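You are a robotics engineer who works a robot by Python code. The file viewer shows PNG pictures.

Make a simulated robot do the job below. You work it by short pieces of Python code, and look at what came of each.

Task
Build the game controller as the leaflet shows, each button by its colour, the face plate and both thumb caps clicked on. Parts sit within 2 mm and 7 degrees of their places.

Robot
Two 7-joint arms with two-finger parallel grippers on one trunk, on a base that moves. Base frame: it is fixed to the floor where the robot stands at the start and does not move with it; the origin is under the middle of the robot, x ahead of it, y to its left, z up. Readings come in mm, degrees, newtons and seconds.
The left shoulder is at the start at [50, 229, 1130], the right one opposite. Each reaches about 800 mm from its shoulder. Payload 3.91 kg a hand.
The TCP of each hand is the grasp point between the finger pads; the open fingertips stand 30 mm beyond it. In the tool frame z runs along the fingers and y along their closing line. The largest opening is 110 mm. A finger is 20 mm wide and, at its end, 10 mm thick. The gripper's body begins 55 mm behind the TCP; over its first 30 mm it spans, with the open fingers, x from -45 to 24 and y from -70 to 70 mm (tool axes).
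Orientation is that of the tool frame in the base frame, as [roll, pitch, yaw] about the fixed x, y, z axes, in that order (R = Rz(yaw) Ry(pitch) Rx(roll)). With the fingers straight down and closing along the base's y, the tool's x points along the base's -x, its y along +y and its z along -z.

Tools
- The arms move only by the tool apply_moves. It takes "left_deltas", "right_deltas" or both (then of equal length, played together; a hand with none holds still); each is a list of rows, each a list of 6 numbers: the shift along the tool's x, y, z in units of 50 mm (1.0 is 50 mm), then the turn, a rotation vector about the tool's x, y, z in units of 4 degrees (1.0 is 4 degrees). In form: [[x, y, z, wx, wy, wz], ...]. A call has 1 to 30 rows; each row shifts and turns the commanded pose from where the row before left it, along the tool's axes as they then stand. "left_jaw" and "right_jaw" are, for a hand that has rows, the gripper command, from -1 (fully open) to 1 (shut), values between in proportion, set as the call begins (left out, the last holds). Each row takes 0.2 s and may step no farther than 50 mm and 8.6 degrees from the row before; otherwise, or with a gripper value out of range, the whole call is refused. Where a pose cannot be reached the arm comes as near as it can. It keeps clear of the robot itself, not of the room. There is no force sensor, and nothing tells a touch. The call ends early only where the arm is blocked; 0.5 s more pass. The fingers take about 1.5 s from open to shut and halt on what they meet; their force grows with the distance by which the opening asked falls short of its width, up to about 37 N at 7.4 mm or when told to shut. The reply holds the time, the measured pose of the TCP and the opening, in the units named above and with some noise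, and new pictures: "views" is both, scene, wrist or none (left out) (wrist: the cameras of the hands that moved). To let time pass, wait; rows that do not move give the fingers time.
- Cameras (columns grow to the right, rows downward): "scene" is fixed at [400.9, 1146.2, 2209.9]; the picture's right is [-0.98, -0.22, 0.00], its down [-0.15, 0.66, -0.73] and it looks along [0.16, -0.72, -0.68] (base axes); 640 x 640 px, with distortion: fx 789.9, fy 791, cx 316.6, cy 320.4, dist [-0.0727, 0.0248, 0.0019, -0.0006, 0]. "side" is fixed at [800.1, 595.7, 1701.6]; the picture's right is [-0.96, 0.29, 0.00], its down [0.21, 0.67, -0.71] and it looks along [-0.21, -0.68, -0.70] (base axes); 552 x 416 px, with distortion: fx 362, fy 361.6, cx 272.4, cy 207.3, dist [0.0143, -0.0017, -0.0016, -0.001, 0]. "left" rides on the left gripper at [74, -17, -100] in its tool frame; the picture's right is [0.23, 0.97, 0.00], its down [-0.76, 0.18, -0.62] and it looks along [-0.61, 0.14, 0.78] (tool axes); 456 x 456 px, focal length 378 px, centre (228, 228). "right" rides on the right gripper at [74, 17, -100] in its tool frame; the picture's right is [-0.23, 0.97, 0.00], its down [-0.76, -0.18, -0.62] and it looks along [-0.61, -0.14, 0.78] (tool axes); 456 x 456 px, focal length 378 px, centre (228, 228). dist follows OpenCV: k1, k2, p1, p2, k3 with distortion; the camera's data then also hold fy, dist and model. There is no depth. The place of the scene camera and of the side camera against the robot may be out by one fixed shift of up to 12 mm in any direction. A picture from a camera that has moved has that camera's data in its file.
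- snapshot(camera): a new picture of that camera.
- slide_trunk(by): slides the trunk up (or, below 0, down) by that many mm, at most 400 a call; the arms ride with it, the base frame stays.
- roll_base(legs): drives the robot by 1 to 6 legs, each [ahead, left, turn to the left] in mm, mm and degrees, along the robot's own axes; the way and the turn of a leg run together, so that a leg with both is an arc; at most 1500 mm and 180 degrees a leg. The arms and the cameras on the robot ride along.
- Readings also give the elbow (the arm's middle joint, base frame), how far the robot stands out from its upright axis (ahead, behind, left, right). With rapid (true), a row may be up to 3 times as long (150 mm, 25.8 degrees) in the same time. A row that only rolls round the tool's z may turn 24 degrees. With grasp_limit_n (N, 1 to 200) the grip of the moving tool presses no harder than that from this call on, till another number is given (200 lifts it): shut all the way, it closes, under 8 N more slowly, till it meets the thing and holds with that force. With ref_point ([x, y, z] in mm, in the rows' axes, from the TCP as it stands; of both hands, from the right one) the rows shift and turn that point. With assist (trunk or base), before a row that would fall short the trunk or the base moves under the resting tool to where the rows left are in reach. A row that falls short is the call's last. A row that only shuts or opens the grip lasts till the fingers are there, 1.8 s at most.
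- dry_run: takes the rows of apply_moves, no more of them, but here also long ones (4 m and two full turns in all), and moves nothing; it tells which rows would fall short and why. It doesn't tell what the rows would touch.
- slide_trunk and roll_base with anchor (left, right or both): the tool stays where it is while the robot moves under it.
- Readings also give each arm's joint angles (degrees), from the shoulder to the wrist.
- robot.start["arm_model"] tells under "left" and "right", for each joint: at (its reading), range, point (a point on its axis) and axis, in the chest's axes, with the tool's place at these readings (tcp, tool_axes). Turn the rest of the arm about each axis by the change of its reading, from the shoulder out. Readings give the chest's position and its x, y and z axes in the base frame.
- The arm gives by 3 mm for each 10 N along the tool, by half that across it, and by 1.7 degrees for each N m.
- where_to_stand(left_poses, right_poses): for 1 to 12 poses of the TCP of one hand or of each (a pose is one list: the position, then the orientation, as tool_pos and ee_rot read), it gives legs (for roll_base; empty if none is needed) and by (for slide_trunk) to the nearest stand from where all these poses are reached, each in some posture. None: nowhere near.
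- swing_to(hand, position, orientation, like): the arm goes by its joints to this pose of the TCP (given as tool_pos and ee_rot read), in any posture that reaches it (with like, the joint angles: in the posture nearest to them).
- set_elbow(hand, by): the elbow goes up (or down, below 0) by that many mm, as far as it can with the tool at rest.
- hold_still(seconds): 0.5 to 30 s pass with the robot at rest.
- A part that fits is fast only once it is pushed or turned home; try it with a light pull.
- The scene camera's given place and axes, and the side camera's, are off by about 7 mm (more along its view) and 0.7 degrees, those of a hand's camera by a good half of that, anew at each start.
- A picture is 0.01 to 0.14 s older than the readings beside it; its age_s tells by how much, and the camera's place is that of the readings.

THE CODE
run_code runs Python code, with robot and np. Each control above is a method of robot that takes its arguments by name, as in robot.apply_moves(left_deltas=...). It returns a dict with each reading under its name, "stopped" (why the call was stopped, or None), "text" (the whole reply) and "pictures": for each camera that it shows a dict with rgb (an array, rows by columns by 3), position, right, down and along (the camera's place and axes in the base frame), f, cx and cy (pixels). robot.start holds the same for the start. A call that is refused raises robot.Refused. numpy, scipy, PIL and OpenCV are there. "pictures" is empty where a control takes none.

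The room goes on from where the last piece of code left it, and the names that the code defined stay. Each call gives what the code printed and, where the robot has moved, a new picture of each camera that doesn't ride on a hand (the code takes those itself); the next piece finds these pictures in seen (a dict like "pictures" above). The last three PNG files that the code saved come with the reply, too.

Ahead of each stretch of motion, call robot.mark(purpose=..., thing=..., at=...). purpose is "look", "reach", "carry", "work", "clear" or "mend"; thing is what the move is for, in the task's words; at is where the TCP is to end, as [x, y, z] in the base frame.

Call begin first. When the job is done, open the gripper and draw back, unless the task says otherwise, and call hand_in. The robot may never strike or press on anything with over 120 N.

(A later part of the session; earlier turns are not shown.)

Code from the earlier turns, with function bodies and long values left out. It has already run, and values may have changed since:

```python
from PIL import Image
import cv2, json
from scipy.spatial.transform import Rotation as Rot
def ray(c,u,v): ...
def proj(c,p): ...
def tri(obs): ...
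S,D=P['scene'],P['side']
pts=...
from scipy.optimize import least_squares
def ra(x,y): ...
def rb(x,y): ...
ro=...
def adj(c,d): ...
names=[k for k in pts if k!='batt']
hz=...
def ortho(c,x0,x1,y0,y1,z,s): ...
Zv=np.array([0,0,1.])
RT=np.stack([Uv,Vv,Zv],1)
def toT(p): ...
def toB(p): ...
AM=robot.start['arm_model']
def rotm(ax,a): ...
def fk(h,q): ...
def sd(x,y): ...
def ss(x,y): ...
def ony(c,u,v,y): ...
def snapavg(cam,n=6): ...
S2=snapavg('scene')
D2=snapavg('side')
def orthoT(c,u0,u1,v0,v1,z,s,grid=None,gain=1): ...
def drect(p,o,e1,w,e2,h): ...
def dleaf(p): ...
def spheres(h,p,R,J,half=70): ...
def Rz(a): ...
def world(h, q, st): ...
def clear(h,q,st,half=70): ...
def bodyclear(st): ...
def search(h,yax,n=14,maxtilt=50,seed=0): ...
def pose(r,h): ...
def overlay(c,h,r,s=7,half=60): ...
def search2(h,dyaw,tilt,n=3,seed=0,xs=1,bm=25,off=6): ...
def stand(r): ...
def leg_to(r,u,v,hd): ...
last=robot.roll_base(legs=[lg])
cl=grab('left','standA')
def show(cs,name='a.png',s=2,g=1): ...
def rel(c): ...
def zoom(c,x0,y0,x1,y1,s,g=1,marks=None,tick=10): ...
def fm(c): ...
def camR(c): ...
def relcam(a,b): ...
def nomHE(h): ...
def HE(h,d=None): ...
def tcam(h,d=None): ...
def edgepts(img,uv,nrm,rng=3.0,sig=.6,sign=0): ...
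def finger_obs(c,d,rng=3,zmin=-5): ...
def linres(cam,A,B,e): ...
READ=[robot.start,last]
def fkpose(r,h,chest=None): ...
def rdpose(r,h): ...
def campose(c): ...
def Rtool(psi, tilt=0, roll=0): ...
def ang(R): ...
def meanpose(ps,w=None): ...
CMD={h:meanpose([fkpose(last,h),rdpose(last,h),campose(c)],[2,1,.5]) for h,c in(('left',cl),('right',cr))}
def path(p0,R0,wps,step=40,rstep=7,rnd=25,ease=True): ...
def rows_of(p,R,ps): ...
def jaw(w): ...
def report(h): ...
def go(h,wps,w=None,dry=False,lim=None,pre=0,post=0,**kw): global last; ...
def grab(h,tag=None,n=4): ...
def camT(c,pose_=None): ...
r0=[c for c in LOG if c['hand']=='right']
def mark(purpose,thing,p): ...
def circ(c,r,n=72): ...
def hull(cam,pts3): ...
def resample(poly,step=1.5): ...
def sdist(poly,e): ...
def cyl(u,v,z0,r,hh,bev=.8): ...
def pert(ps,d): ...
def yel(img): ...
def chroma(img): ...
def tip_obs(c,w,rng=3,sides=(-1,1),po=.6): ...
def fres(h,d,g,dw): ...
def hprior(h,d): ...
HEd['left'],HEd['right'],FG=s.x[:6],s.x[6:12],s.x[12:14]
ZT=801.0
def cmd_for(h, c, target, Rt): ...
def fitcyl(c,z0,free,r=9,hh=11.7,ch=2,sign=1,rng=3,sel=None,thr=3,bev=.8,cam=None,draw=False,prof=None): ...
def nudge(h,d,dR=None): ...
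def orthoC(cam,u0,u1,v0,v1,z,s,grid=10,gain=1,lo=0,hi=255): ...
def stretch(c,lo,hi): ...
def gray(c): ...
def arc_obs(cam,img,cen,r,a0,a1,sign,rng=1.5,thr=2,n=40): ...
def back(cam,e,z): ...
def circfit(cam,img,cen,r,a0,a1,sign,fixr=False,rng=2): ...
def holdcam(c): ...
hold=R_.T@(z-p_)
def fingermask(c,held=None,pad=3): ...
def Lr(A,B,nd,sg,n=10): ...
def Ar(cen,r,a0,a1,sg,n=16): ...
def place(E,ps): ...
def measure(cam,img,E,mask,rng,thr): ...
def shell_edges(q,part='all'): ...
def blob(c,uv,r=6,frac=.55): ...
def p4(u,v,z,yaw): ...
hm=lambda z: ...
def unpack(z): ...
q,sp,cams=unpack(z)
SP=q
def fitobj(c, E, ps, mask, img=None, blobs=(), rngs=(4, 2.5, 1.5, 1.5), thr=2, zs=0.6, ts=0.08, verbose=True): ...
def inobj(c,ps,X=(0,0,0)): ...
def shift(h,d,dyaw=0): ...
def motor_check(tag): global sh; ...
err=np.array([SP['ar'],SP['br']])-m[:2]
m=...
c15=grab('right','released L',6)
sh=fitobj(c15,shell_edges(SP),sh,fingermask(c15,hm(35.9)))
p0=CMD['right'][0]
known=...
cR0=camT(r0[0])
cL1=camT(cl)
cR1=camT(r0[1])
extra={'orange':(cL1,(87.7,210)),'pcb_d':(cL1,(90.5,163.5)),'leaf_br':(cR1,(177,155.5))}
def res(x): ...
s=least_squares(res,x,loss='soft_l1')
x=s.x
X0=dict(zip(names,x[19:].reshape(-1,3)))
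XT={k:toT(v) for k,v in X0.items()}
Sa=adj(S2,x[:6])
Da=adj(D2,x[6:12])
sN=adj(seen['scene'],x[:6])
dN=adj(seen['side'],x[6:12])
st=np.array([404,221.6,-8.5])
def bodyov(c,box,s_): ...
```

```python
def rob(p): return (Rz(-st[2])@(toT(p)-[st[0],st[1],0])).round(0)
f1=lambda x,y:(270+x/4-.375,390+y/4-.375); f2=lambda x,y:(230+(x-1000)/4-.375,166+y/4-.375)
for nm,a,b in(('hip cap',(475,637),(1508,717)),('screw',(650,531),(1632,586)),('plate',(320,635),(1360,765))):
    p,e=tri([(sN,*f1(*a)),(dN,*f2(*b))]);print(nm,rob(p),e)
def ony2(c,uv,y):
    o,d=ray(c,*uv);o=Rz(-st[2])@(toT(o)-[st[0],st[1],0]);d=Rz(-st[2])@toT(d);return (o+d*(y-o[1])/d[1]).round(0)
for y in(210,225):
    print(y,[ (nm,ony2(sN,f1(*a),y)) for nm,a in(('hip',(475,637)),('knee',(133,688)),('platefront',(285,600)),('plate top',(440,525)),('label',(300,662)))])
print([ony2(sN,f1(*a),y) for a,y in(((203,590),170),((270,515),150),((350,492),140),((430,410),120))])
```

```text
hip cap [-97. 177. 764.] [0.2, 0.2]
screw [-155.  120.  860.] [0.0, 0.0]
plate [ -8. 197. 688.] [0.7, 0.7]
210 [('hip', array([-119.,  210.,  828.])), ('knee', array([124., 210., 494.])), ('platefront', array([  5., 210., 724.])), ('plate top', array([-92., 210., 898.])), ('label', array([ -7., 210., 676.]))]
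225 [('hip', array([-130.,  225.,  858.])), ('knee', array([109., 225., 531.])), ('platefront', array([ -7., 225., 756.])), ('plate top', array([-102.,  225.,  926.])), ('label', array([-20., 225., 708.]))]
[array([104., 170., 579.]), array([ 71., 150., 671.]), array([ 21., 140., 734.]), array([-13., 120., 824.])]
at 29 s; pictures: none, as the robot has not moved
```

```python
Lbl,Lbr,Ltl,Ltr=[XT[k] for k in('leaf_bl','leaf_br','leaf_tl','leaf_tr')]
Lo=Lbl; Le1=(Lbr-Lbl+Ltr-Ltl)/2; Lw=np.linalg.norm(Le1); Le1/=Lw; Le2=Ltl-Lbl; Le2-=Le1*(Le2@Le1); Lh=np.linalg.norm(Le2); Le2/=Lh
So=np.array([1060,75,ZT]); Se2=(Lo+Le1*90+Le2*Lh*.7)-So; Se2-=Le1*(Se2@Le1); Sh=np.linalg.norm(Se2); Se2/=Sh
WALL=1218.
def spheres(h,p,R,J,half=60):
    sh_,el,wr=J[1],J[3],J[5]; out=[]
    for t in np.linspace(.3,1,8): out.append([*(sh_+(el-sh_)*t),50])
    for t in np.linspace(0,1,16): out.append([*(el+(wr-el)*t),45-10*min(1,t*2)])
    out.append([*wr,48])
    for z in(-150,-120): out.append([*(p+R@[0,0,z]),40])
    for xx in(-14,14):
        for y in(-half+10,0,half-10):
            for z in(-65,-90): out.append([*(p+R@[xx,y,z]),12])
    for z in(-70,-100): out.append([*(p+R@[-30,0,z]),22])
    out.append([*(p+R@[83,17 if h=='right' else -17,-110]),22])
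    return np.array(out)
def clear(h,q,st,half=60):
    p,R,J=world(h,q,st); s_=spheres(h,p,R,J,half)
    return dleaf(s_[:,:3])-s_[:,3], WALL-s_[:,0]-s_[:,3], s_[:,2]-s_[:,3]-ZT
def bodyclear(st):
    Rb=Rz(st[2]); return min(619-(st[0]+(Rb@[-15,y,0])[0]+72) for y in(138,-138))
def swivel(J):
    a=J[5]-J[1];a/=np.linalg.norm(a);e=J[3]-J[1];e-=a*(e@a);up=Zv-a*a[2];up/=np.linalg.norm(up);lf=np.cross(up,a)
    return np.degrees(np.arctan2(e@up,e@lf))   # 0: to the left, 90: up, 180: right
def ik(h,pt,Rt,st,sw,q0):
    rg=np.array(AM[h]['range'])
    def rs(q):
        p,R,J=world(h,q,st);return np.r_[(p-pt)/5,Rot.from_matrix(R.T@Rt).as_rotvec()*40,((swivel(J)-sw+180)%360-180)/10]
    s=least_squares(rs,np.clip(q0,rg[:,0]+1,rg[:,1]-1),bounds=(rg[:,0],rg[:,1]));return s.x,np.abs(s.fun).max()
BAT=np.array([1150,-9,ZT])
def batpose(psi,tilt,hz_=1.5,at=BAT):
    R=Rtool(psi,-tilt); corner=R@[-10,0,30]; return np.array(at)+[0,0,hz_]-corner,R
for stB in([420,215,-42,1130],[425,230,-45,1130],[420,200,-45,1170],[415,190,-48,1130]):
    print(stB,'body',bodyclear(stB).round(),'sh',world('left',[0]*7,stB)[2][1].round())
    for psi,tilt in((97,45),(97,38),(102,45)):
        out=[]
        for sw in(-30,0,30,60,90):
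            q,e=ik('left',*batpose(psi,tilt),stB,sw,[50,50,-60,35,-50,45,-76]);a,b,c=clear('left',q,stB)
            out.append(f"{sw}:{a.min():.0f}"+('!' if e>.1 else ''))
            if sw==0:q0=q
        print('  ',psi,tilt,out,'wall',b.min().round(),'tab',c.min().round(),q0.round())
```

```text
[420, 215, -42, 1130] body 46.0 sh [ 610.  352. 1130.]
   97 45 ['-30:36', '0:38', '30:29', '60:15!', '90:15!'] wall 11.0 tab 35.0 [ 70.  38. -83.  40. -56.  45. -61.]
   97 38 ['-30:17', '0:18', '30:9', '60:-3!', '90:-3!'] wall 10.0 tab 45.0 [ 73.  35. -85.  36. -63.  50. -55.]
   102 45 ['-30:36', '0:37', '30:27', '60:14!', '90:14!'] wall 16.0 tab 35.0 [ 70.  41. -83.  46. -62.  39. -51.]
[425, 230, -45, 1130] body 35.0 sh [ 622.  357. 1130.]
   97 45 ['-30:45', '0:45', '30:36', '60:21!', '90:20!'] wall 11.0 tab 35.0 [ 69.  43. -82.  45. -59.  42. -57.]
   97 38 ['-30:26', '0:27', '30:17', '60:3!', '90:3!'] wall 10.0 tab 45.0 [ 72.  40. -84.  42. -66.  48. -50.]
   102 45 ['-30:41', '0:41', '30:33', '60:19!', '90:19!'] wall 16.0 tab 35.0 [ 68.  45. -82.  51. -66.  38. -46.]
[420, 200, -45, 1170] body 40.0 sh [ 617.  327. 1170.]
   97 45 ['-30:31', '0:33', '30:24', '60:9!', '90:9!'] wall 11.0 tab 35.0 [ 63.  43. -78.  41. -55.  42. -66.]
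   97 38 ['-30:13', '0:15', '30:6', '60:-8!', '90:-8!'] wall 10.0 tab 45.0 [ 67.  41. -81.  39. -63.  47. -58.]
   102 45 ['-30:31', '0:32', '30:23', '60:8!', '90:8!'] wall 16.0 tab 35.0 [ 62.  45. -78.  47. -61.  37. -56.]
[415, 190, -48, 1130] body 39.0 sh [ 619.  306. 1130.]
   97 45 ['-30:41', '0:43', '30:32', '60:17!', '90:17!'] wall 11.0 tab 35.0 [ 64.  54. -76.  53. -59.  43. -58.]
   97 38 ['-30:25', '0:26', '30:15', '60:-0!', '90:-0!'] wall 9.0 tab 45.0 [ 68.  51. -79.  50. -67.  48. -51.]
   102 45 ['-30:39', '0:40', '30:29', '60:16!', '90:15!'] wall 16.0 tab 35.0 [ 62.  56. -75.  58. -66.  39. -48.]
at 29 s; pictures: none, as the robot has not moved
```

```python
def chestT(r):
    C=RT.T@np.array(r['chest axes']).T; return toT(r['chest position']),np.degrees(np.arctan2(C[1,0],C[0,0]))
STD=[]
def stand(r=None):
    a=np.mean([np.r_[chestT(q)[0][:2],chestT(q)[1]] for q in (STD or [last])],0); return a
STD=READ[1:]; print(stand())
def drive(u,v,hd):
    global last,STD
    s0=stand(); lg=leg_to(None,u,v,hd); last=robot.roll_base(legs=[lg]); READ.append(last); STD=[last]
    print(lg,last['stopped'],stand().round(1),'t',last['time_s'])
    cs={}
    for h in('left','right'):
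        cs[h]=grab(h,'after drive',6); CMD[h]=cs[h]['est']; cs[h]['cmd']=CMD[h]; print(h,CMD[h][0].round(1),ang(CMD[h][1]).round(2))
    return cs
mark('reach','battery',[1146,19,831])
csB=drive(425,220,-45)
show([csB['left']],s=2.5,g=1.2)
```

```text
[404.04501    221.60549376  -8.50837661]
[19.8, 8.1, -36.5] None [424.7 219.7 -45.2] t 30.8
left [ 873.3  263.1 1111.1] [-45.18   0.02  -0.  ]
right [ 475.3 -194.1  981.8] [-61.65  -0.01   0.29]
at 31 s; pictures: scene, side, a.png
```

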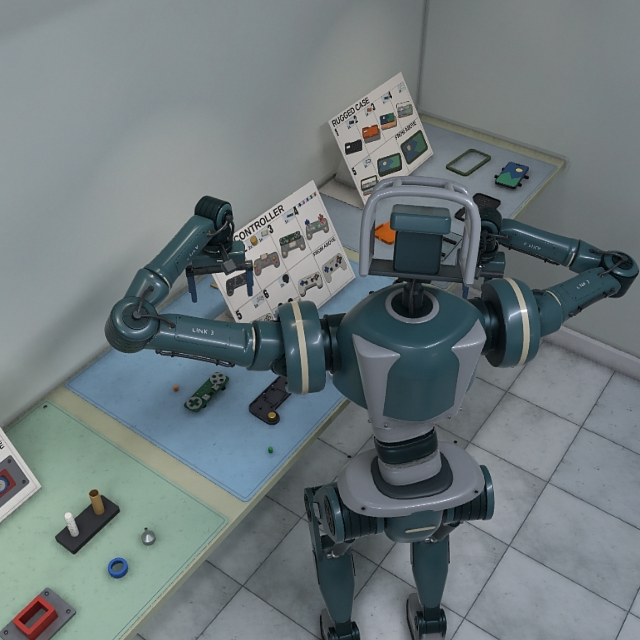

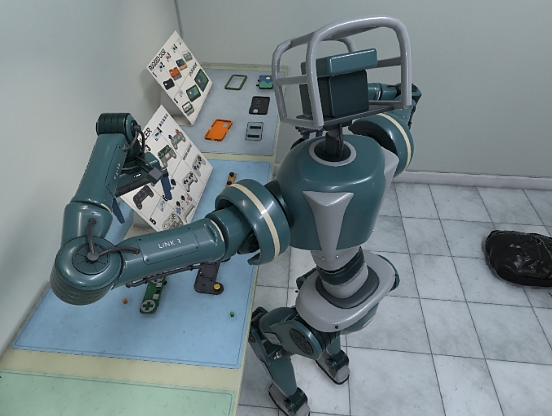

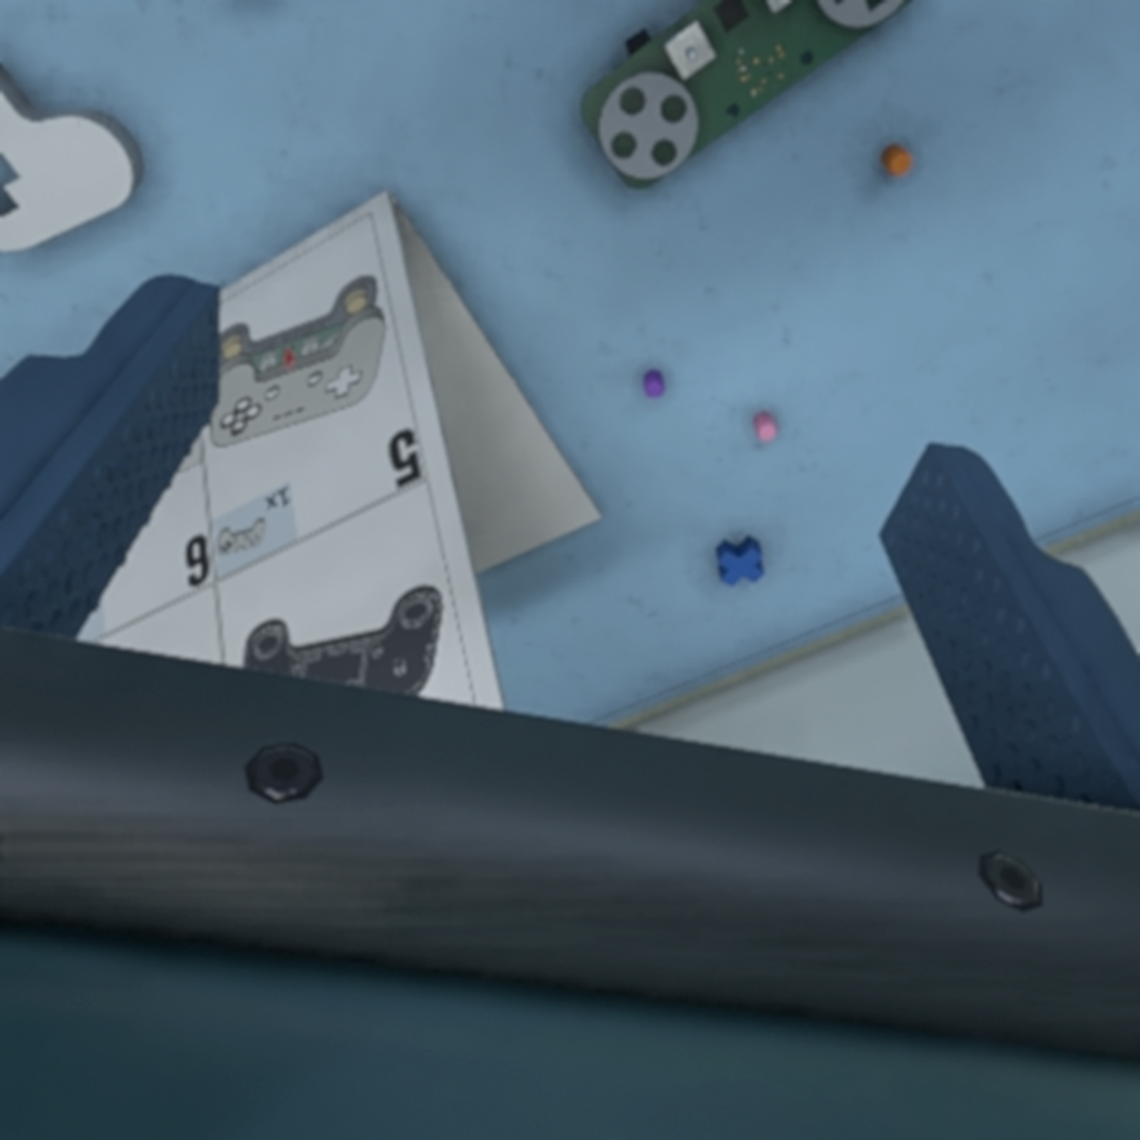

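```python
cB=csB['left'];cam=camT(cB)
for k,uv in(('dpad',(295.6,224)),('pink',(306,170.3)),('purple',(261.3,152.8)),('orange',(358.5,63.8))): print(k,back(cam,uv,ZT+6)[0].round(1),XT[k].round(1))
print('wall',back(cam,[(262,290),(360,245),(450,209)],ZT).round(0),'foot',back(cam,[(240.5,206.5),(154.5,76)],ZT).round(0))
def stof(r): c,hd=chestT(r); return [c[0],c[1],hd,c[2]]
for r in READ[1:]:
    q=r['right_joint angles'];p,R,J=world('right',q,stof(r));print(p.round(),round(swivel(J)),q)
def sim(h,q,st,ps,Wt=None):
    q=np.array(q,float);out=[];Wt=np.ones(7) if Wt is None else np.array(Wt,float);Rb=Rz(st[2])
    for pt,Rt in ps:
        p0,R0_,_=world(h,q,st);rv=Rot.from_matrix(Rt@R0_.T).as_rotvec()
        for k in list(range(1,7))+[6]:
            p,R,J=world(h,q,st);A=fk(h,q)[3]@Rb.T
            Jm=np.vstack([np.cross(A,p-J).T,A.T*300]);e=np.r_[p0+(pt-p0)*k/6-p,300*Rot.from_matrix(Rot.from_rotvec(rv*k/6).as_matrix()@R0_@R.T).as_rotvec()]
            Jw=Jm*Wt;q+=np.degrees(Wt*(Jw.T@np.linalg.solve(Jw@Jw.T+np.eye(6)*4,e)))
        out.append(q.copy())
    return out
r=READ[1];p,R,J=world('right',r['right_joint angles'],stof(r));print(sim('right',r['right_joint angles'],stof(r),path(p,R,[([662,-228,885],Rtool(-35))]))[-1].round())
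r=READ[4];p,R,J=world('right',r['right_joint angles'],stof(r));print(sim('right',r['right_joint angles'],stof(r),path(p,R,[([662,-225,880],Rtool(-35)),([715,100,890],Rtool(-6)),([726,178,872],Rtool(0))]))[-1].round())
```

```text
dpad [1127.3  211.3  807. ] [1127.2  212.   807. ]
pink [1058.   258.3  807. ] [1057.7  258.4  806.9]
purple [1008.3  223.2  807. ] [1008.3  223.8  806.9]
orange [972.2 355.8 807. ] [972.4 355.9 806.8]
wall [[1226.  106.  801.]
 [1216.  272.  801.]
 [1217.  397.  801.]] foot [[1066.  160.  801.]
 [ 873.  169.  801.]]
[ 732. -131. 1136.] 157 [-18.5, 127.4, 37.1, 109.0, -52.5, 90.2, -142.6]
[ 661. -229.  887.] -171 [-19.3, 77.2, 16.1, 122.3, -101.9, 93.2, -125.4]
[ 663. -226.  836.] -177 [-15.4, 77.6, 2.1, 120.2, -107.5, 84.4, -124.4]
[ 662. -229.  835.] -177 [-16.0, 78.0, 2.5, 119.8, -107.3, 84.2, -124.7]
[722. 180. 874.] -162 [69.2, 15.3, -82.9, 114.5, -108.1, 99.3, -92.1]
[726. 179. 840.] -163 [66.6, 15.9, -86.0, 111.7, -111.5, 95.7, -94.5]
[724. 180. 841.] -163 [66.7, 15.7, -86.1, 112.2, -111.7, 95.8, -94.0]
[724. 181. 838.] -163 [66.4, 15.6, -86.4, 112.0, -112.0, 95.5, -94.0]
[724. 181. 838.] -163 [66.5, 15.5, -86.4, 111.9, -112.0, 95.5, -94.1]
[ 706. -260.  835.] 173 [56.5, 83.5, -73.0, 107.5, -98.5, 75.3, -128.9]
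[ 707. -261.  837.] 173 [56.7, 83.6, -72.8, 107.6, -98.4, 75.6, -128.9]
[ 707. -261.  837.] 173 [56.7, 83.6, -72.8, 107.6, -98.4, 75.6, -128.9]
[725. 296. 871.] -164 [72.3, -5.9, -88.1, 96.2, -107.5, 95.3, -87.4]
[728. 296. 846.] -165 [70.4, -5.6, -90.6, 94.3, -109.6, 92.5, -88.8]
[727. 293. 844.] -165 [70.3, -5.2, -90.8, 94.8, -109.7, 92.4, -88.6]
[728. 293. 839.] -165 [69.9, -5.2, -91.3, 94.3, -110.1, 91.8, -89.0]
[729. 294. 840.] -165 [70.0, -5.3, -91.2, 94.0, -109.9, 91.8, -89.1]
[691. -80. 983.] -172 [79.6, 68.8, -68.9, 132.4, -84.9, 100.5, -100.2]
[ 475. -194.  982.] -172 [79.6, 68.7, -69.0, 132.3, -85.1, 100.6, -100.2]
[ -18.   77.   14.  122. -102.   93. -125.]
[  46.    8.  -62.  114. -128.  120. -105.]
at 31 s; pictures: none, as the robot has not moved
```

```python
def check(h,wps,half=60,verbose=True,start=None,q0=None,**kw):
    st=stof(last);ps=path(*(start or CMD[h]),wps,**kw);qs=sim(h,last[h+'_joint angles'] if q0 is None else q0,st,ps)
    for (p,R),q in zip(ps,qs):
        a,b,c=clear(h,q,st,half);J=world(h,q,st)[2];tipd=dleaf(np.array([p+R@[0,y,30] for y in(-30,30)])).min()
        if verbose: print(p.round(),ang(R).round(),q.round(),'sw',round(swivel(J)),'leaf',a.min().round(),round(tipd),'wall',b.min().round(),'tab',c.min().round())
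    return ps[-1],qs[-1]
pre=batpose(100,45,at=[1134,70,ZT+45])
wpB=[([1010,330,985],Rtool(45,0)),([1095,250,905],Rtool(95,-32)),pre]
e_,q_=check('left',wpB,rnd=40)
check('left',[batpose(100,45,at=BAT+[0,0,15]),batpose(100,45)],start=e_,q0=q_,step=25)
go('left',wpB,dry=True,rnd=40)
go('left',wpB+[batpose(100,45)],dry=True,rnd=40)
```

```text
[ 879.  266. 1106.] [-41.   0.  -0.] [  14.  109.   12.  125.  -59.  100. -138.] sw 4 leaf 161.0 167 wall 283.0 tab 311.0
[ 889.  271. 1096.] [-35.   0.  -0.] [  16.  107.    8.  125.  -62.  100. -133.] sw 3 leaf 151.0 155 wall 277.0 tab 307.0
[ 900.  276. 1087.] [-28.   0.  -0.] [  19.  105.    4.  124.  -65.  100. -128.] sw 2 leaf 143.0 143 wall 270.0 tab 305.0
[ 910.  281. 1077.] [-21.   0.  -0.] [  22.  104.   -1.  123.  -67.  100. -123.] sw 1 leaf 138.0 133 wall 258.0 tab 302.0
[ 921.  286. 1067.] [-14.   0.  -0.] [  25.  105.   -7.  122.  -69.   98. -119.] sw 2 leaf 128.0 124 wall 246.0 tab 302.0
[ 931.  291. 1058.] [-7.  0. -0.] [  26.  105.  -11.  121.  -70.   96. -115.] sw 4 leaf 115.0 118 wall 235.0 tab 303.0
[ 941.  296. 1048.] [-0.  0. -0.] [  27.  106.  -15.  120.  -71.   94. -110.] sw 6 leaf 106.0 114 wall 225.0 tab 295.0
[ 952.  302. 1039.] [ 7.  0. -0.] [  27.  107.  -18.  118.  -72.   92. -106.] sw 8 leaf 100.0 114 wall 214.0 tab 286.0
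[ 962.  307. 1029.] [14.  0. -0.] [  27.  107.  -20.  117.  -73.   90. -101.] sw 9 leaf 98.0 116 wall 205.0 tab 276.0
[ 973.  312. 1019.] [20.  0. -0.] [ 26. 108. -22. 115. -74.  88. -97.] sw 11 leaf 98.0 122 wall 195.0 tab 266.0
[ 983.  317. 1010.] [27.  0. -0.] [ 25. 107. -23. 113. -75.  86. -92.] sw 12 leaf 98.0 130 wall 186.0 tab 257.0
[ 994.  322. 1000.] [34.  0. -0.] [ 24. 107. -25. 111. -75.  85. -87.] sw 13 leaf 101.0 140 wall 173.0 tab 247.0
[1004.  326.  991.] [41. -0. -0.] [ 23. 106. -25. 109. -76.  83. -82.] sw 13 leaf 103.0 151 wall 159.0 tab 237.0
[1015.  325.  981.] [48. -2. -1.] [ 22. 105. -25. 107. -76.  82. -77.] sw 13 leaf 89.0 157 wall 144.0 tab 227.0
[1025.  316.  971.] [53. -5. -2.] [ 21. 102. -25. 104. -75.  80. -74.] sw 11 leaf 76.0 157 wall 130.0 tab 215.0
[1035.  307.  962.] [59. -9. -3.] [ 21.  99. -25. 101. -75.  79. -70.] sw 9 leaf 66.0 158 wall 118.0 tab 203.0
[1045.  298.  953.] [ 64. -13.  -4.] [ 21.  97. -25.  98. -74.  76. -66.] sw 8 leaf 62.0 155 wall 107.0 tab 191.0
[1054.  288.  943.] [ 70. -17.  -4.] [ 21.  95. -26.  96. -73.  73. -63.] sw 7 leaf 63.0 148 wall 96.0 tab 178.0
[1064.  279.  934.] [ 76. -21.  -4.] [ 20.  92. -26.  93. -72.  70. -59.] sw 6 leaf 69.0 143 wall 87.0 tab 166.0
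[1074.  269.  924.] [ 82. -24.  -3.] [ 20.  90. -26.  91. -71.  67. -56.] sw 5 leaf 78.0 141 wall 79.0 tab 153.0
[1084.  260.  915.] [ 88. -28.  -2.] [ 20.  88. -27.  89. -70.  63. -52.] sw 4 leaf 89.0 142 wall 72.0 tab 140.0
[1096.  240.  905.] [ 94. -32.  -0.] [ 21.  84. -26.  87. -73.  61. -48.] sw 0 leaf 96.0 143 wall 63.0 tab 125.0
[1105.  203.  897.] [ 96. -36.  -0.] [ 26.  76. -27.  85. -79.  61. -43.] sw -9 leaf 90.0 115 wall 54.0 tab 113.0
[1114.  165.  890.] [ 97. -39.  -0.] [ 32.  69. -29.  82. -85.  61. -41.] sw -15 leaf 78.0 84 wall 47.0 tab 103.0
[1122.  127.  883.] [ 99. -42.  -0.] [ 36.  62. -30.  78. -89.  60. -40.] sw -21 leaf 79.0 64 wall 40.0 tab 93.0
[1129.   97.  878.] [100. -44.  -0.] [ 39.  57. -32.  74. -91.  58. -40.] sw -25 leaf 71.0 62 wall 34.0 tab 85.0
[1132.   84.  876.] [100. -45.   0.] [ 40.  55. -32.  72. -92.  57. -40.] sw -26 leaf 65.0 65 wall 31.0 tab 81.0
[1134.   73.  872.] [100. -45.  -0.] [ 42.  53. -33.  70. -93.  57. -40.] sw -28 leaf 60.0 66 wall 29.0 tab 77.0
[1138.   54.  865.] [100. -45.  -0.] [ 44.  49. -34.  66. -95.  57. -41.] sw -30 leaf 52.0 67 wall 25.0 tab 70.0
[1141.   35.  857.] [100. -45.  -0.] [ 47.  46. -35.  62. -96.  57. -42.] sw -32 leaf 48.0 69 wall 22.0 tab 63.0
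[1145.   17.  848.] [100. -45.  -0.] [ 49.  42. -36.  56. -97.  56. -44.] sw -34 leaf 48.0 69 wall 18.0 tab 54.0
[1148.    5.  838.] [100. -45.  -0.] [ 51.  39. -37.  52. -98.  55. -46.] sw -35 leaf 42.0 69 wall 15.0 tab 43.0
[1148.    5.  831.] [100. -45.   0.] [ 50.  39. -37.  51. -97.  54. -47.] sw -35 leaf 42.0 68 wall 15.0 tab 36.0
27 every row is in reach
29 every row is in reach
at 31 s; pictures: scene, side
```

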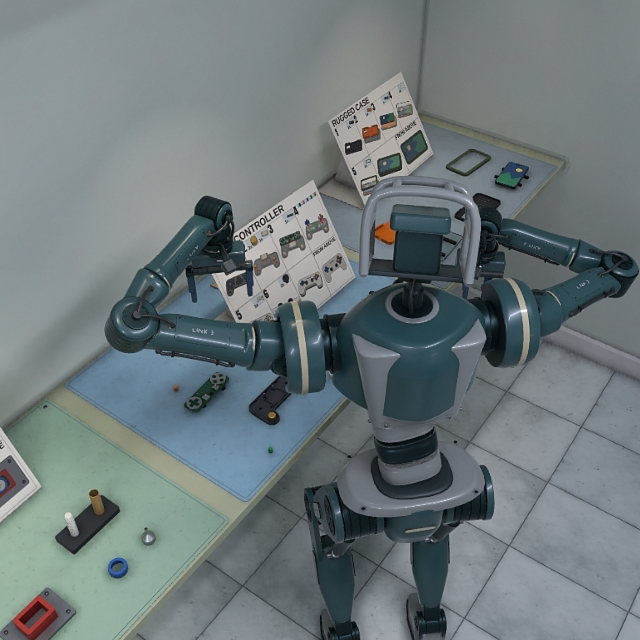

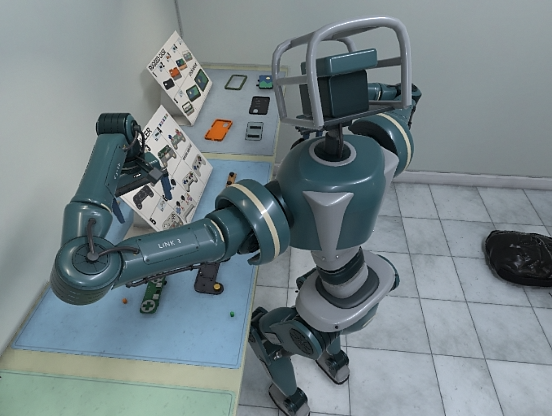

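```python
_go=go
def go(h,*a,**k):
    r=_go(h,*a,**k)
    if r is not None:
        STD.append(r)
        if h=='left':
            st_=stof(r);q=r[h+'_joint angles'];a_,b_,c_=clear(h,q,st_);print('  clear leaf',a_.min().round(),'wall',b_.min().round(),'tab',c_.min().round(),'sw',round(swivel(world(h,q,st_)[2])))
    return r
def fkpose(r,h,chest=None):
    p,R,J,A=fk(h,r[h+'_joint angles']); s_=stand(); Rb=Rz(s_[2])
    return Rb@p+[s_[0],s_[1],r['chest position'][2]],Rb@R
pre=batpose(100,45,at=[1138,50,ZT+42])
wpB=[([1010,330,985],Rtool(45,0)),([1095,250,905],Rtool(95,-32)),pre]
go('left',wpB,w=48,rnd=40,rstep=8,step=44)
b1=grab('left','pre battery',8); show([b1],s=2.5,g=1.4)
```

```text
t 36.1 stopped None w 47.7 q [42.5, 50.4, -31.2, 68.3, -95.7, 58.8, -40.2] chest [ 425.1  220.4 1129.9]
  cmd [1135.5   63.9  872.8] [100. -45.   0.] | fk-cmd [-0.4  0.4 -2. ] [-0.01  0.32  0.2 ] | rd-cmd [0.3 0.2 0.2] [0.  0.3 0.2]
  clear leaf 57.0 wall 27.0 tab 77.0 sw -31
at 36 s; pictures: scene, side, a.png
```

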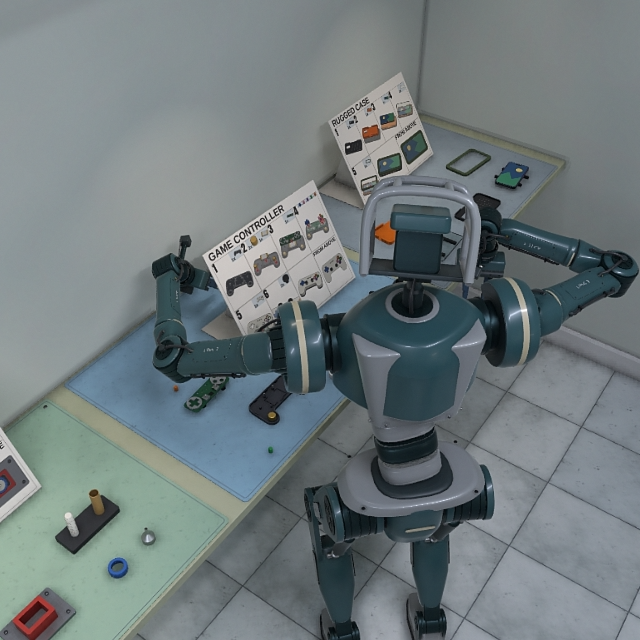

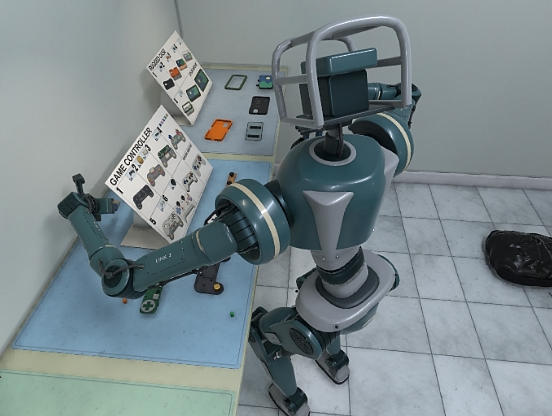

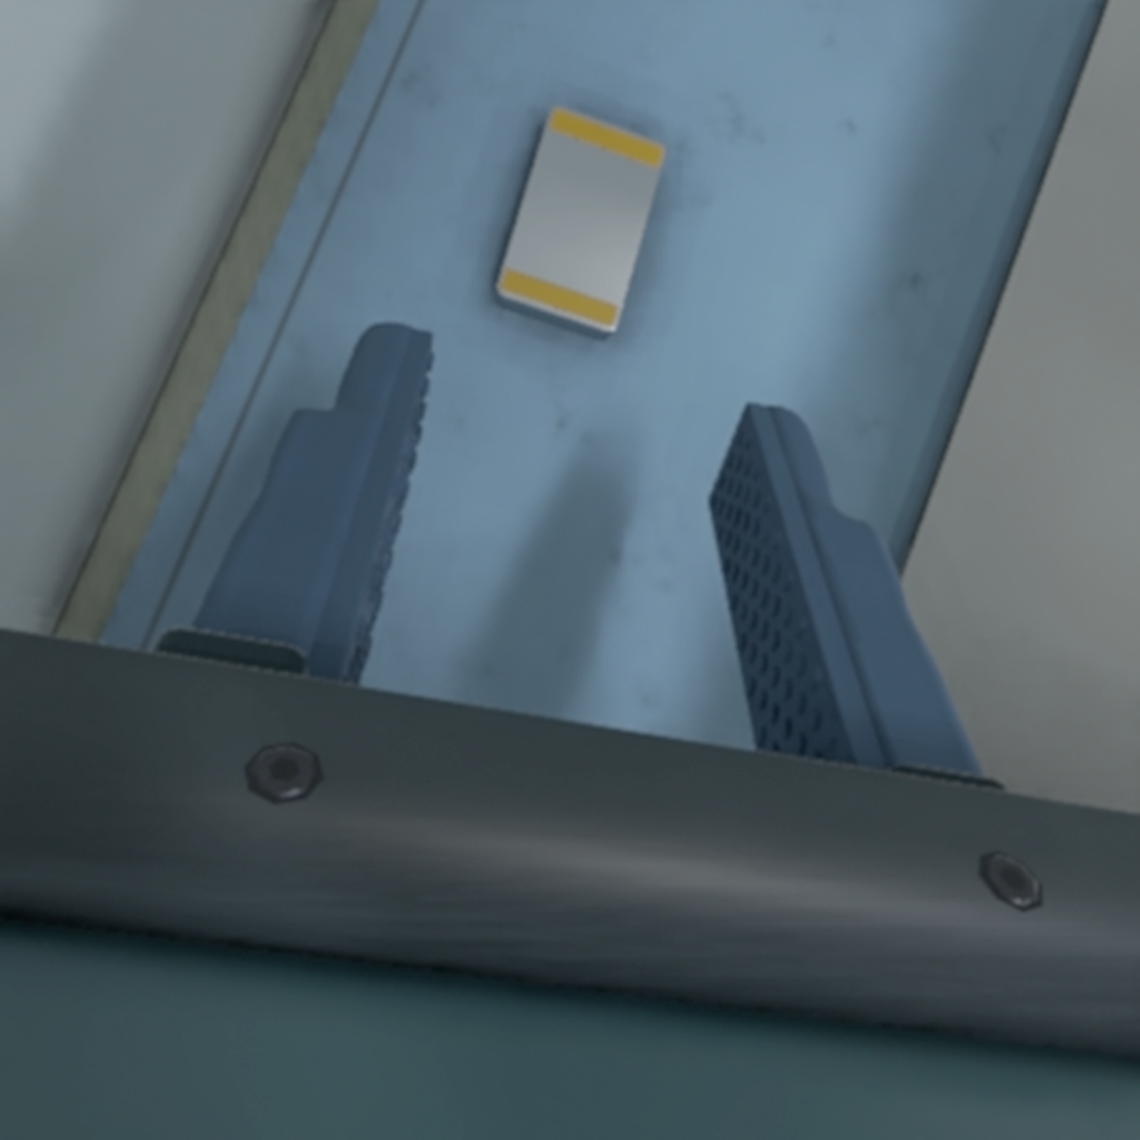

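```python
ct=tcam('left');y_=47.8/2+FG[1]
fmk=proj(ct,[[xx,sy*y_,30] for xx in(-FG[0],FG[0]) for sy in(-1,1)]);print(fmk)
Image.fromarray(np.hstack([zoom(b1,140,120,200,190,10,1.5,fmk),zoom(b1,270,145,340,215,10,1.5,fmk)])).save('a.png')
cam=camT(b1)
Image.fromarray(orthoC(cam,1120,1180,-45,25,ZT+6,14,grid=5)).save('b.png')
print('wall',back(cam,[(131,0),(80,115),(23,245)],ZT).round(1))
```

```text
[[166.00312422 176.14737332]
 [282.85313211 199.761062  ]
 [172.73856255 132.86467056]
 [298.47749862 160.3679958 ]]
wall [[1215.9  -36.9  801. ]
 [1216.5   32.   801. ]
 [1216.9  102.2  801. ]]
at 36 s; pictures: a.png, b.png
```

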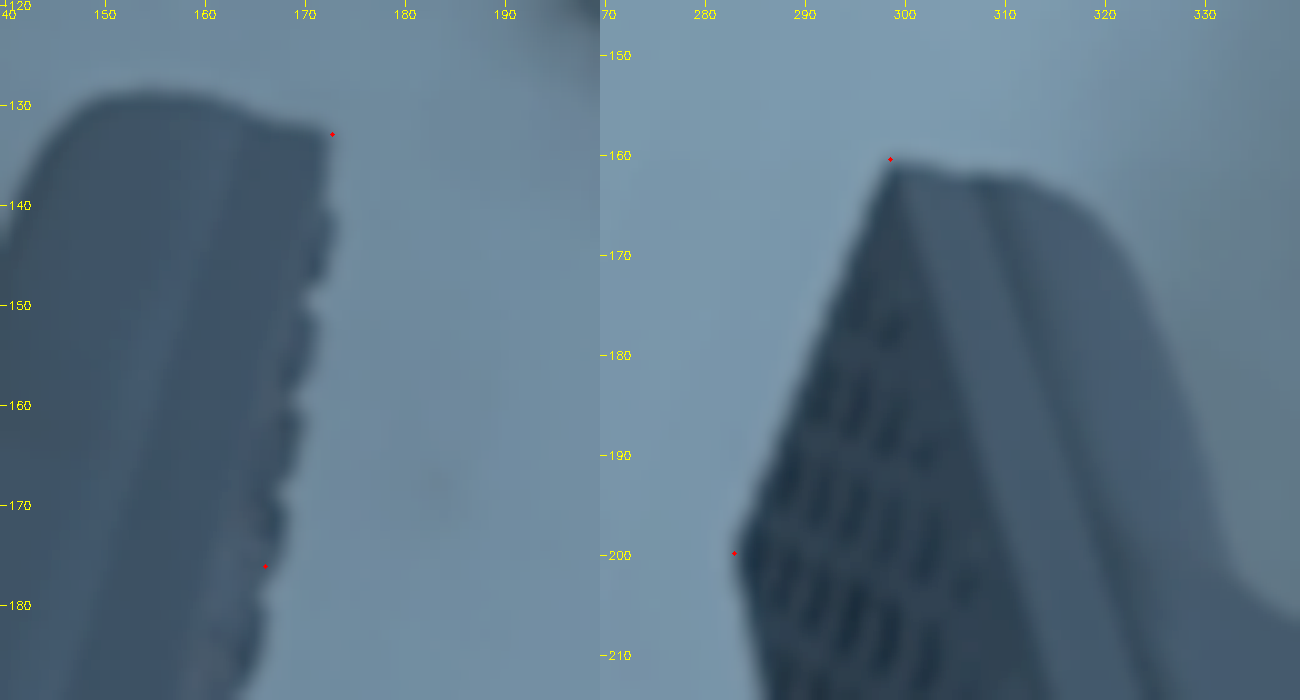

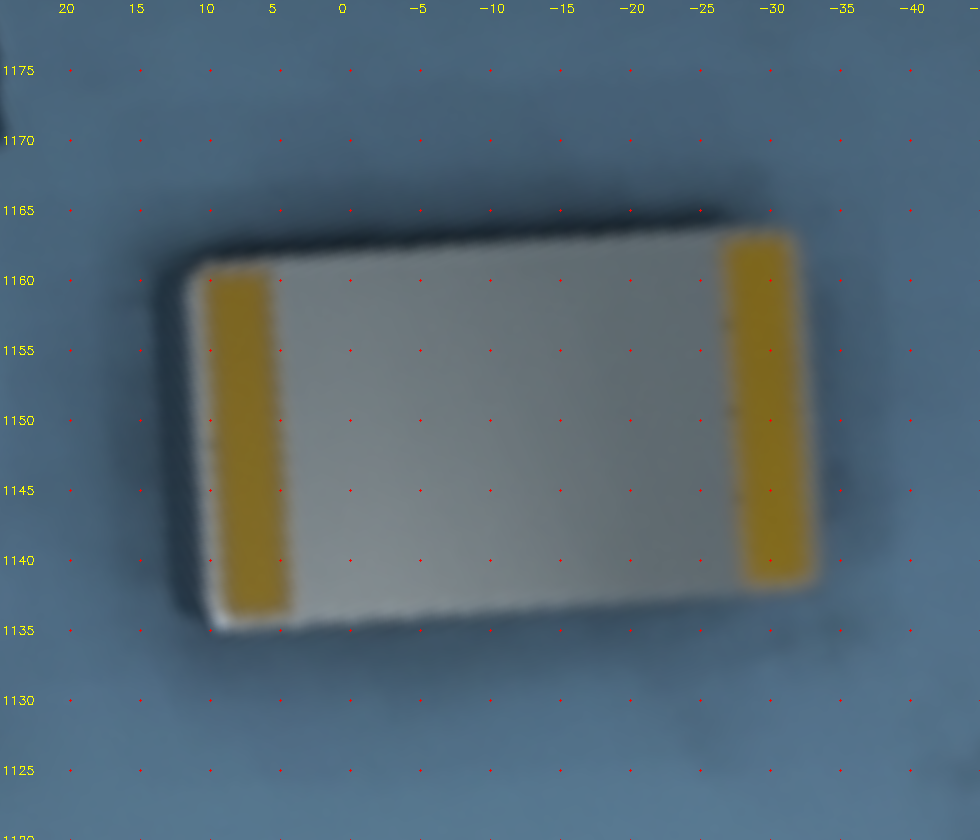

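```python
sN=adj(snapavg('scene',6),x[:6]);dN=adj(snapavg('side',6),x[6:12])
def ov2(c,h,s=10,half=40,Y=60):
    p,R=fkpose(last,h);p=RT@p;R=RT@R; uv=proj(c,p+R@[0,0,-70])[0]; x0,y0=int(uv[0]-half),int(max(0,uv[1]-half))
    im=np.array(Image.fromarray(c['rgb']).crop((x0,y0,x0+2*half,y0+2*half)).resize((2*half*s,2*half*s),Image.LANCZOS))
    im=(255*(im/255.)**.6).astype(np.uint8)
    for z in(-55,-100):
        for y in(-Y,Y):
            for xx in(-24,24):
                q=(proj(c,p+R@[xx,y,z])[0]-[x0,y0]+.5)*s; cv2.circle(im,tuple(q.astype(int)),3,(255,0,0) if z==-55 else (255,255,0),-1)
    return im
Image.fromarray(np.hstack([ov2(sN,'left'),ov2(dN,'left')])).save('a.png')
def ov3(c,h,r,s=9,half=45,Y=60):
    p,R=pose(r,h); uv=proj(c,p+R@[0,0,-60])[0]; x0,y0=int(uv[0]-half),int(max(0,uv[1]-half))
    im=np.array(Image.fromarray(c['rgb']).crop((x0,y0,x0+2*half,y0+2*half)).resize((2*half*s,2*half*s),Image.LANCZOS))
    im=(255*(im/255.)**.6).astype(np.uint8)
    for z in(-55,-100):
        for y in(-Y,Y):
            for xx in(-24,24):
                q=(proj(c,p+R@[xx,y,z])[0]-[x0,y0]+.5)*s; cv2.circle(im,tuple(q.astype(int)),3,(255,0,0) if z==-55 else (255,255,0),-1)
    for y in(-55,55):
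        for xx in(-10,10):
            q=(proj(c,p+R@[xx,y,30])[0]-[x0,y0]+.5)*s; cv2.circle(im,tuple(q.astype(int)),3,(0,255,0),-1)
    return im
Image.fromarray(np.hstack([ov3(Da,'left',robot.start,7,58),ov3(Da,'right',robot.start,14,29)])).save('b.png')
```

```text
at 36 s; pictures: a.png, b.png
```

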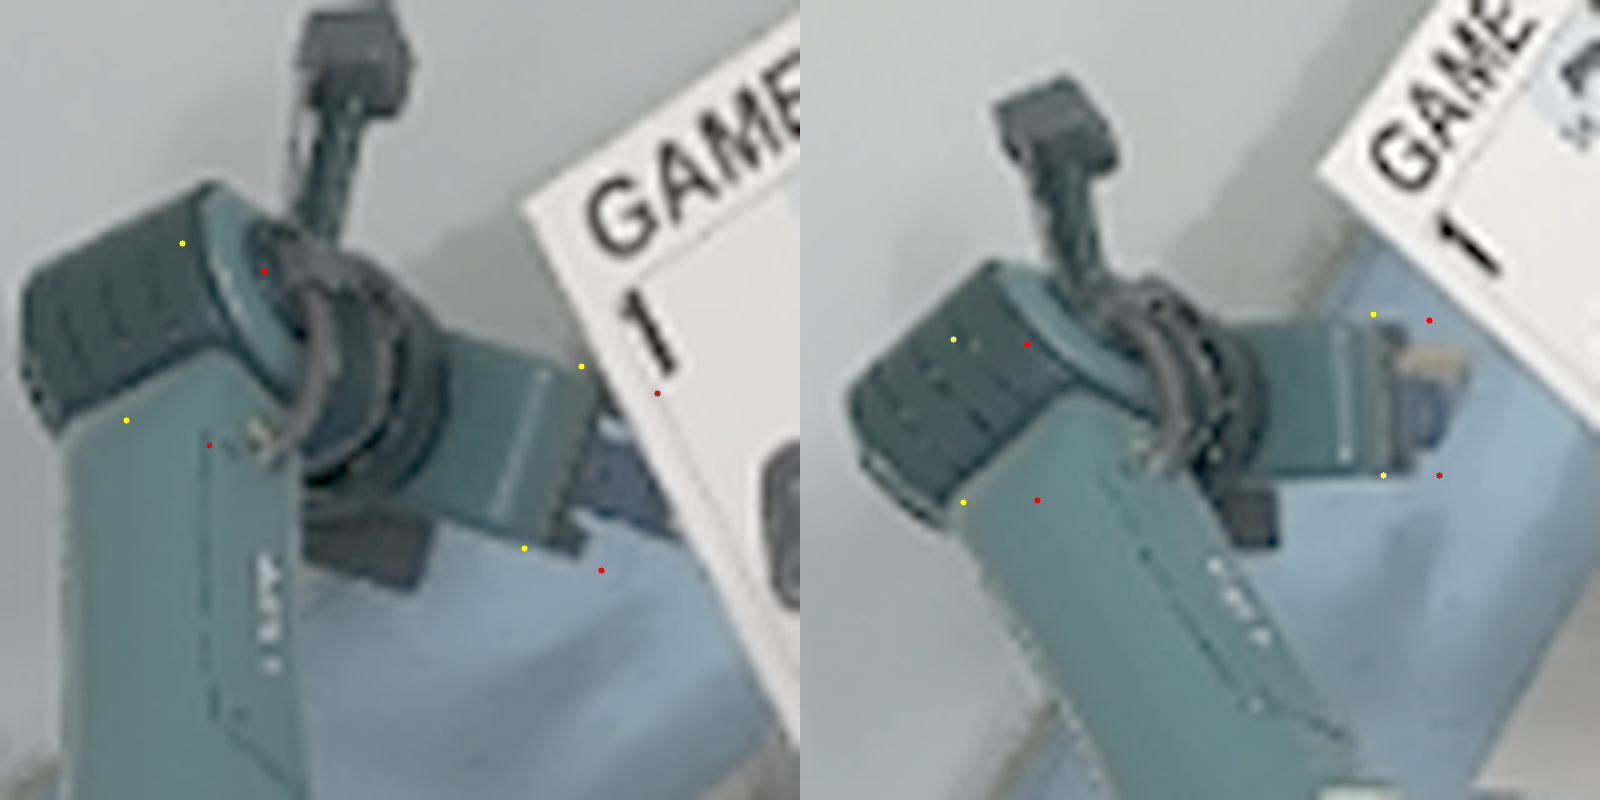

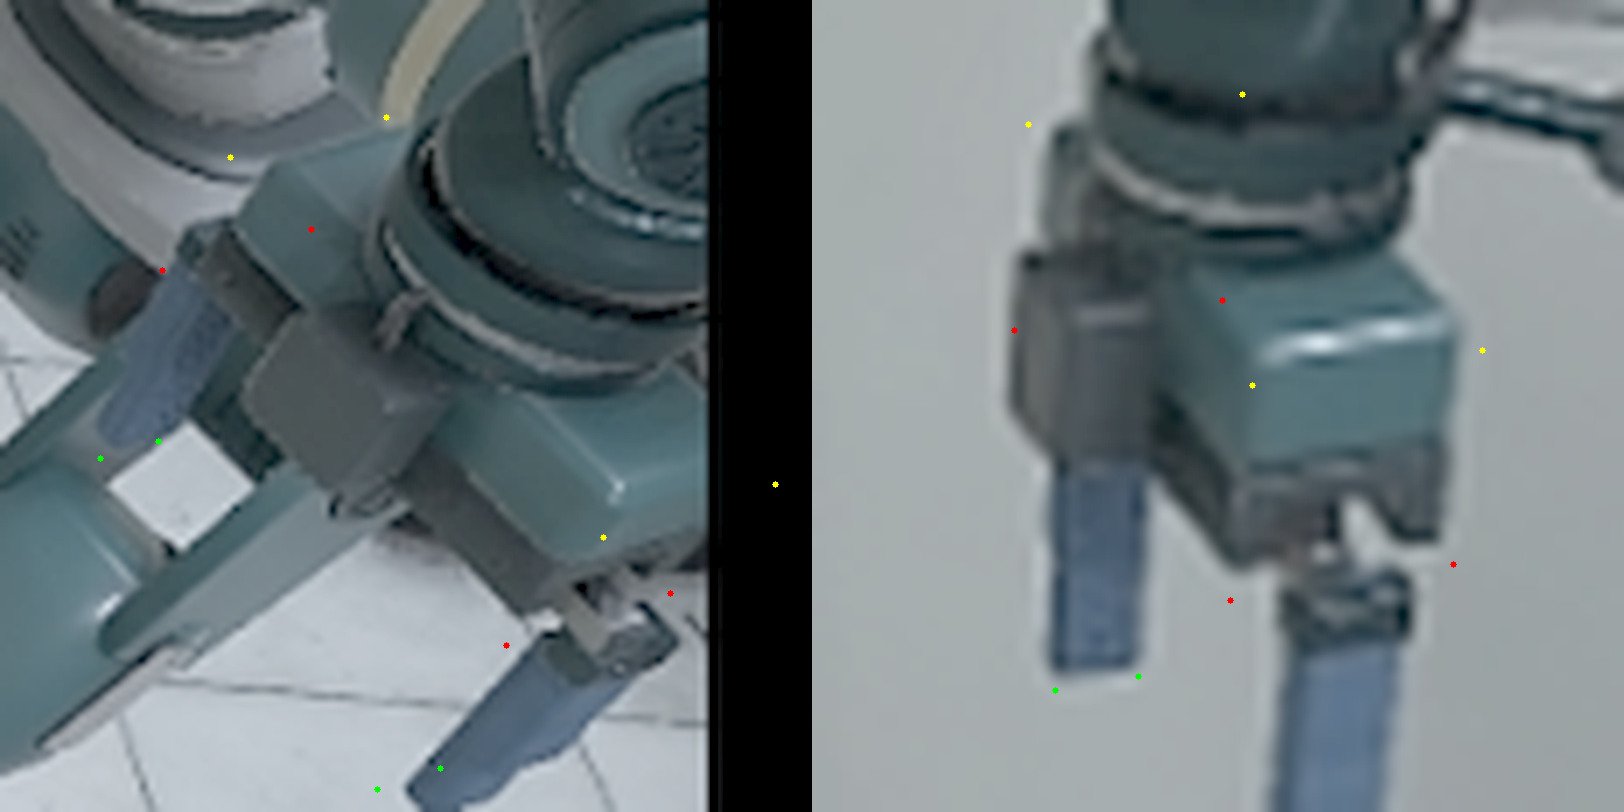

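```python
BAT=np.array([1149.4,-11.1,ZT])
go('left',[batpose(94.5,45,hz_=9)],step=22,post=1)
b2=grab('left','over battery',8); show([b2],s=2,g=1.4)
Image.fromarray(orthoC(camT(b2),1120,1180,-45,25,ZT+6,14,grid=5)).save('b.png')
print(b2['est'][0],ang(b2['est'][1]))
```

```text
t 37.6 stopped None w 47.7 q [52.8, 36.9, -34.5, 45.5, -95.6, 59.7, -56.2] chest [ 425.2  220.3 1129.9]
  cmd [1148.9    5.1  838.3] [ 94.5 -45.    0. ] | fk-cmd [ 0.7  1.5 -2.5] [-0.11  0.18 -0.21] | rd-cmd [-0.6  1.3 -1.8] [-0.2  0.1 -0.2]
  clear leaf 43.0 wall 9.0 tab 41.0 sw -39
[1149.4295112     6.41973017  836.18175261] [ 94.34024969 -44.87567513  -0.22922424]
at 38 s; pictures: scene, side, a.png, b.png
```

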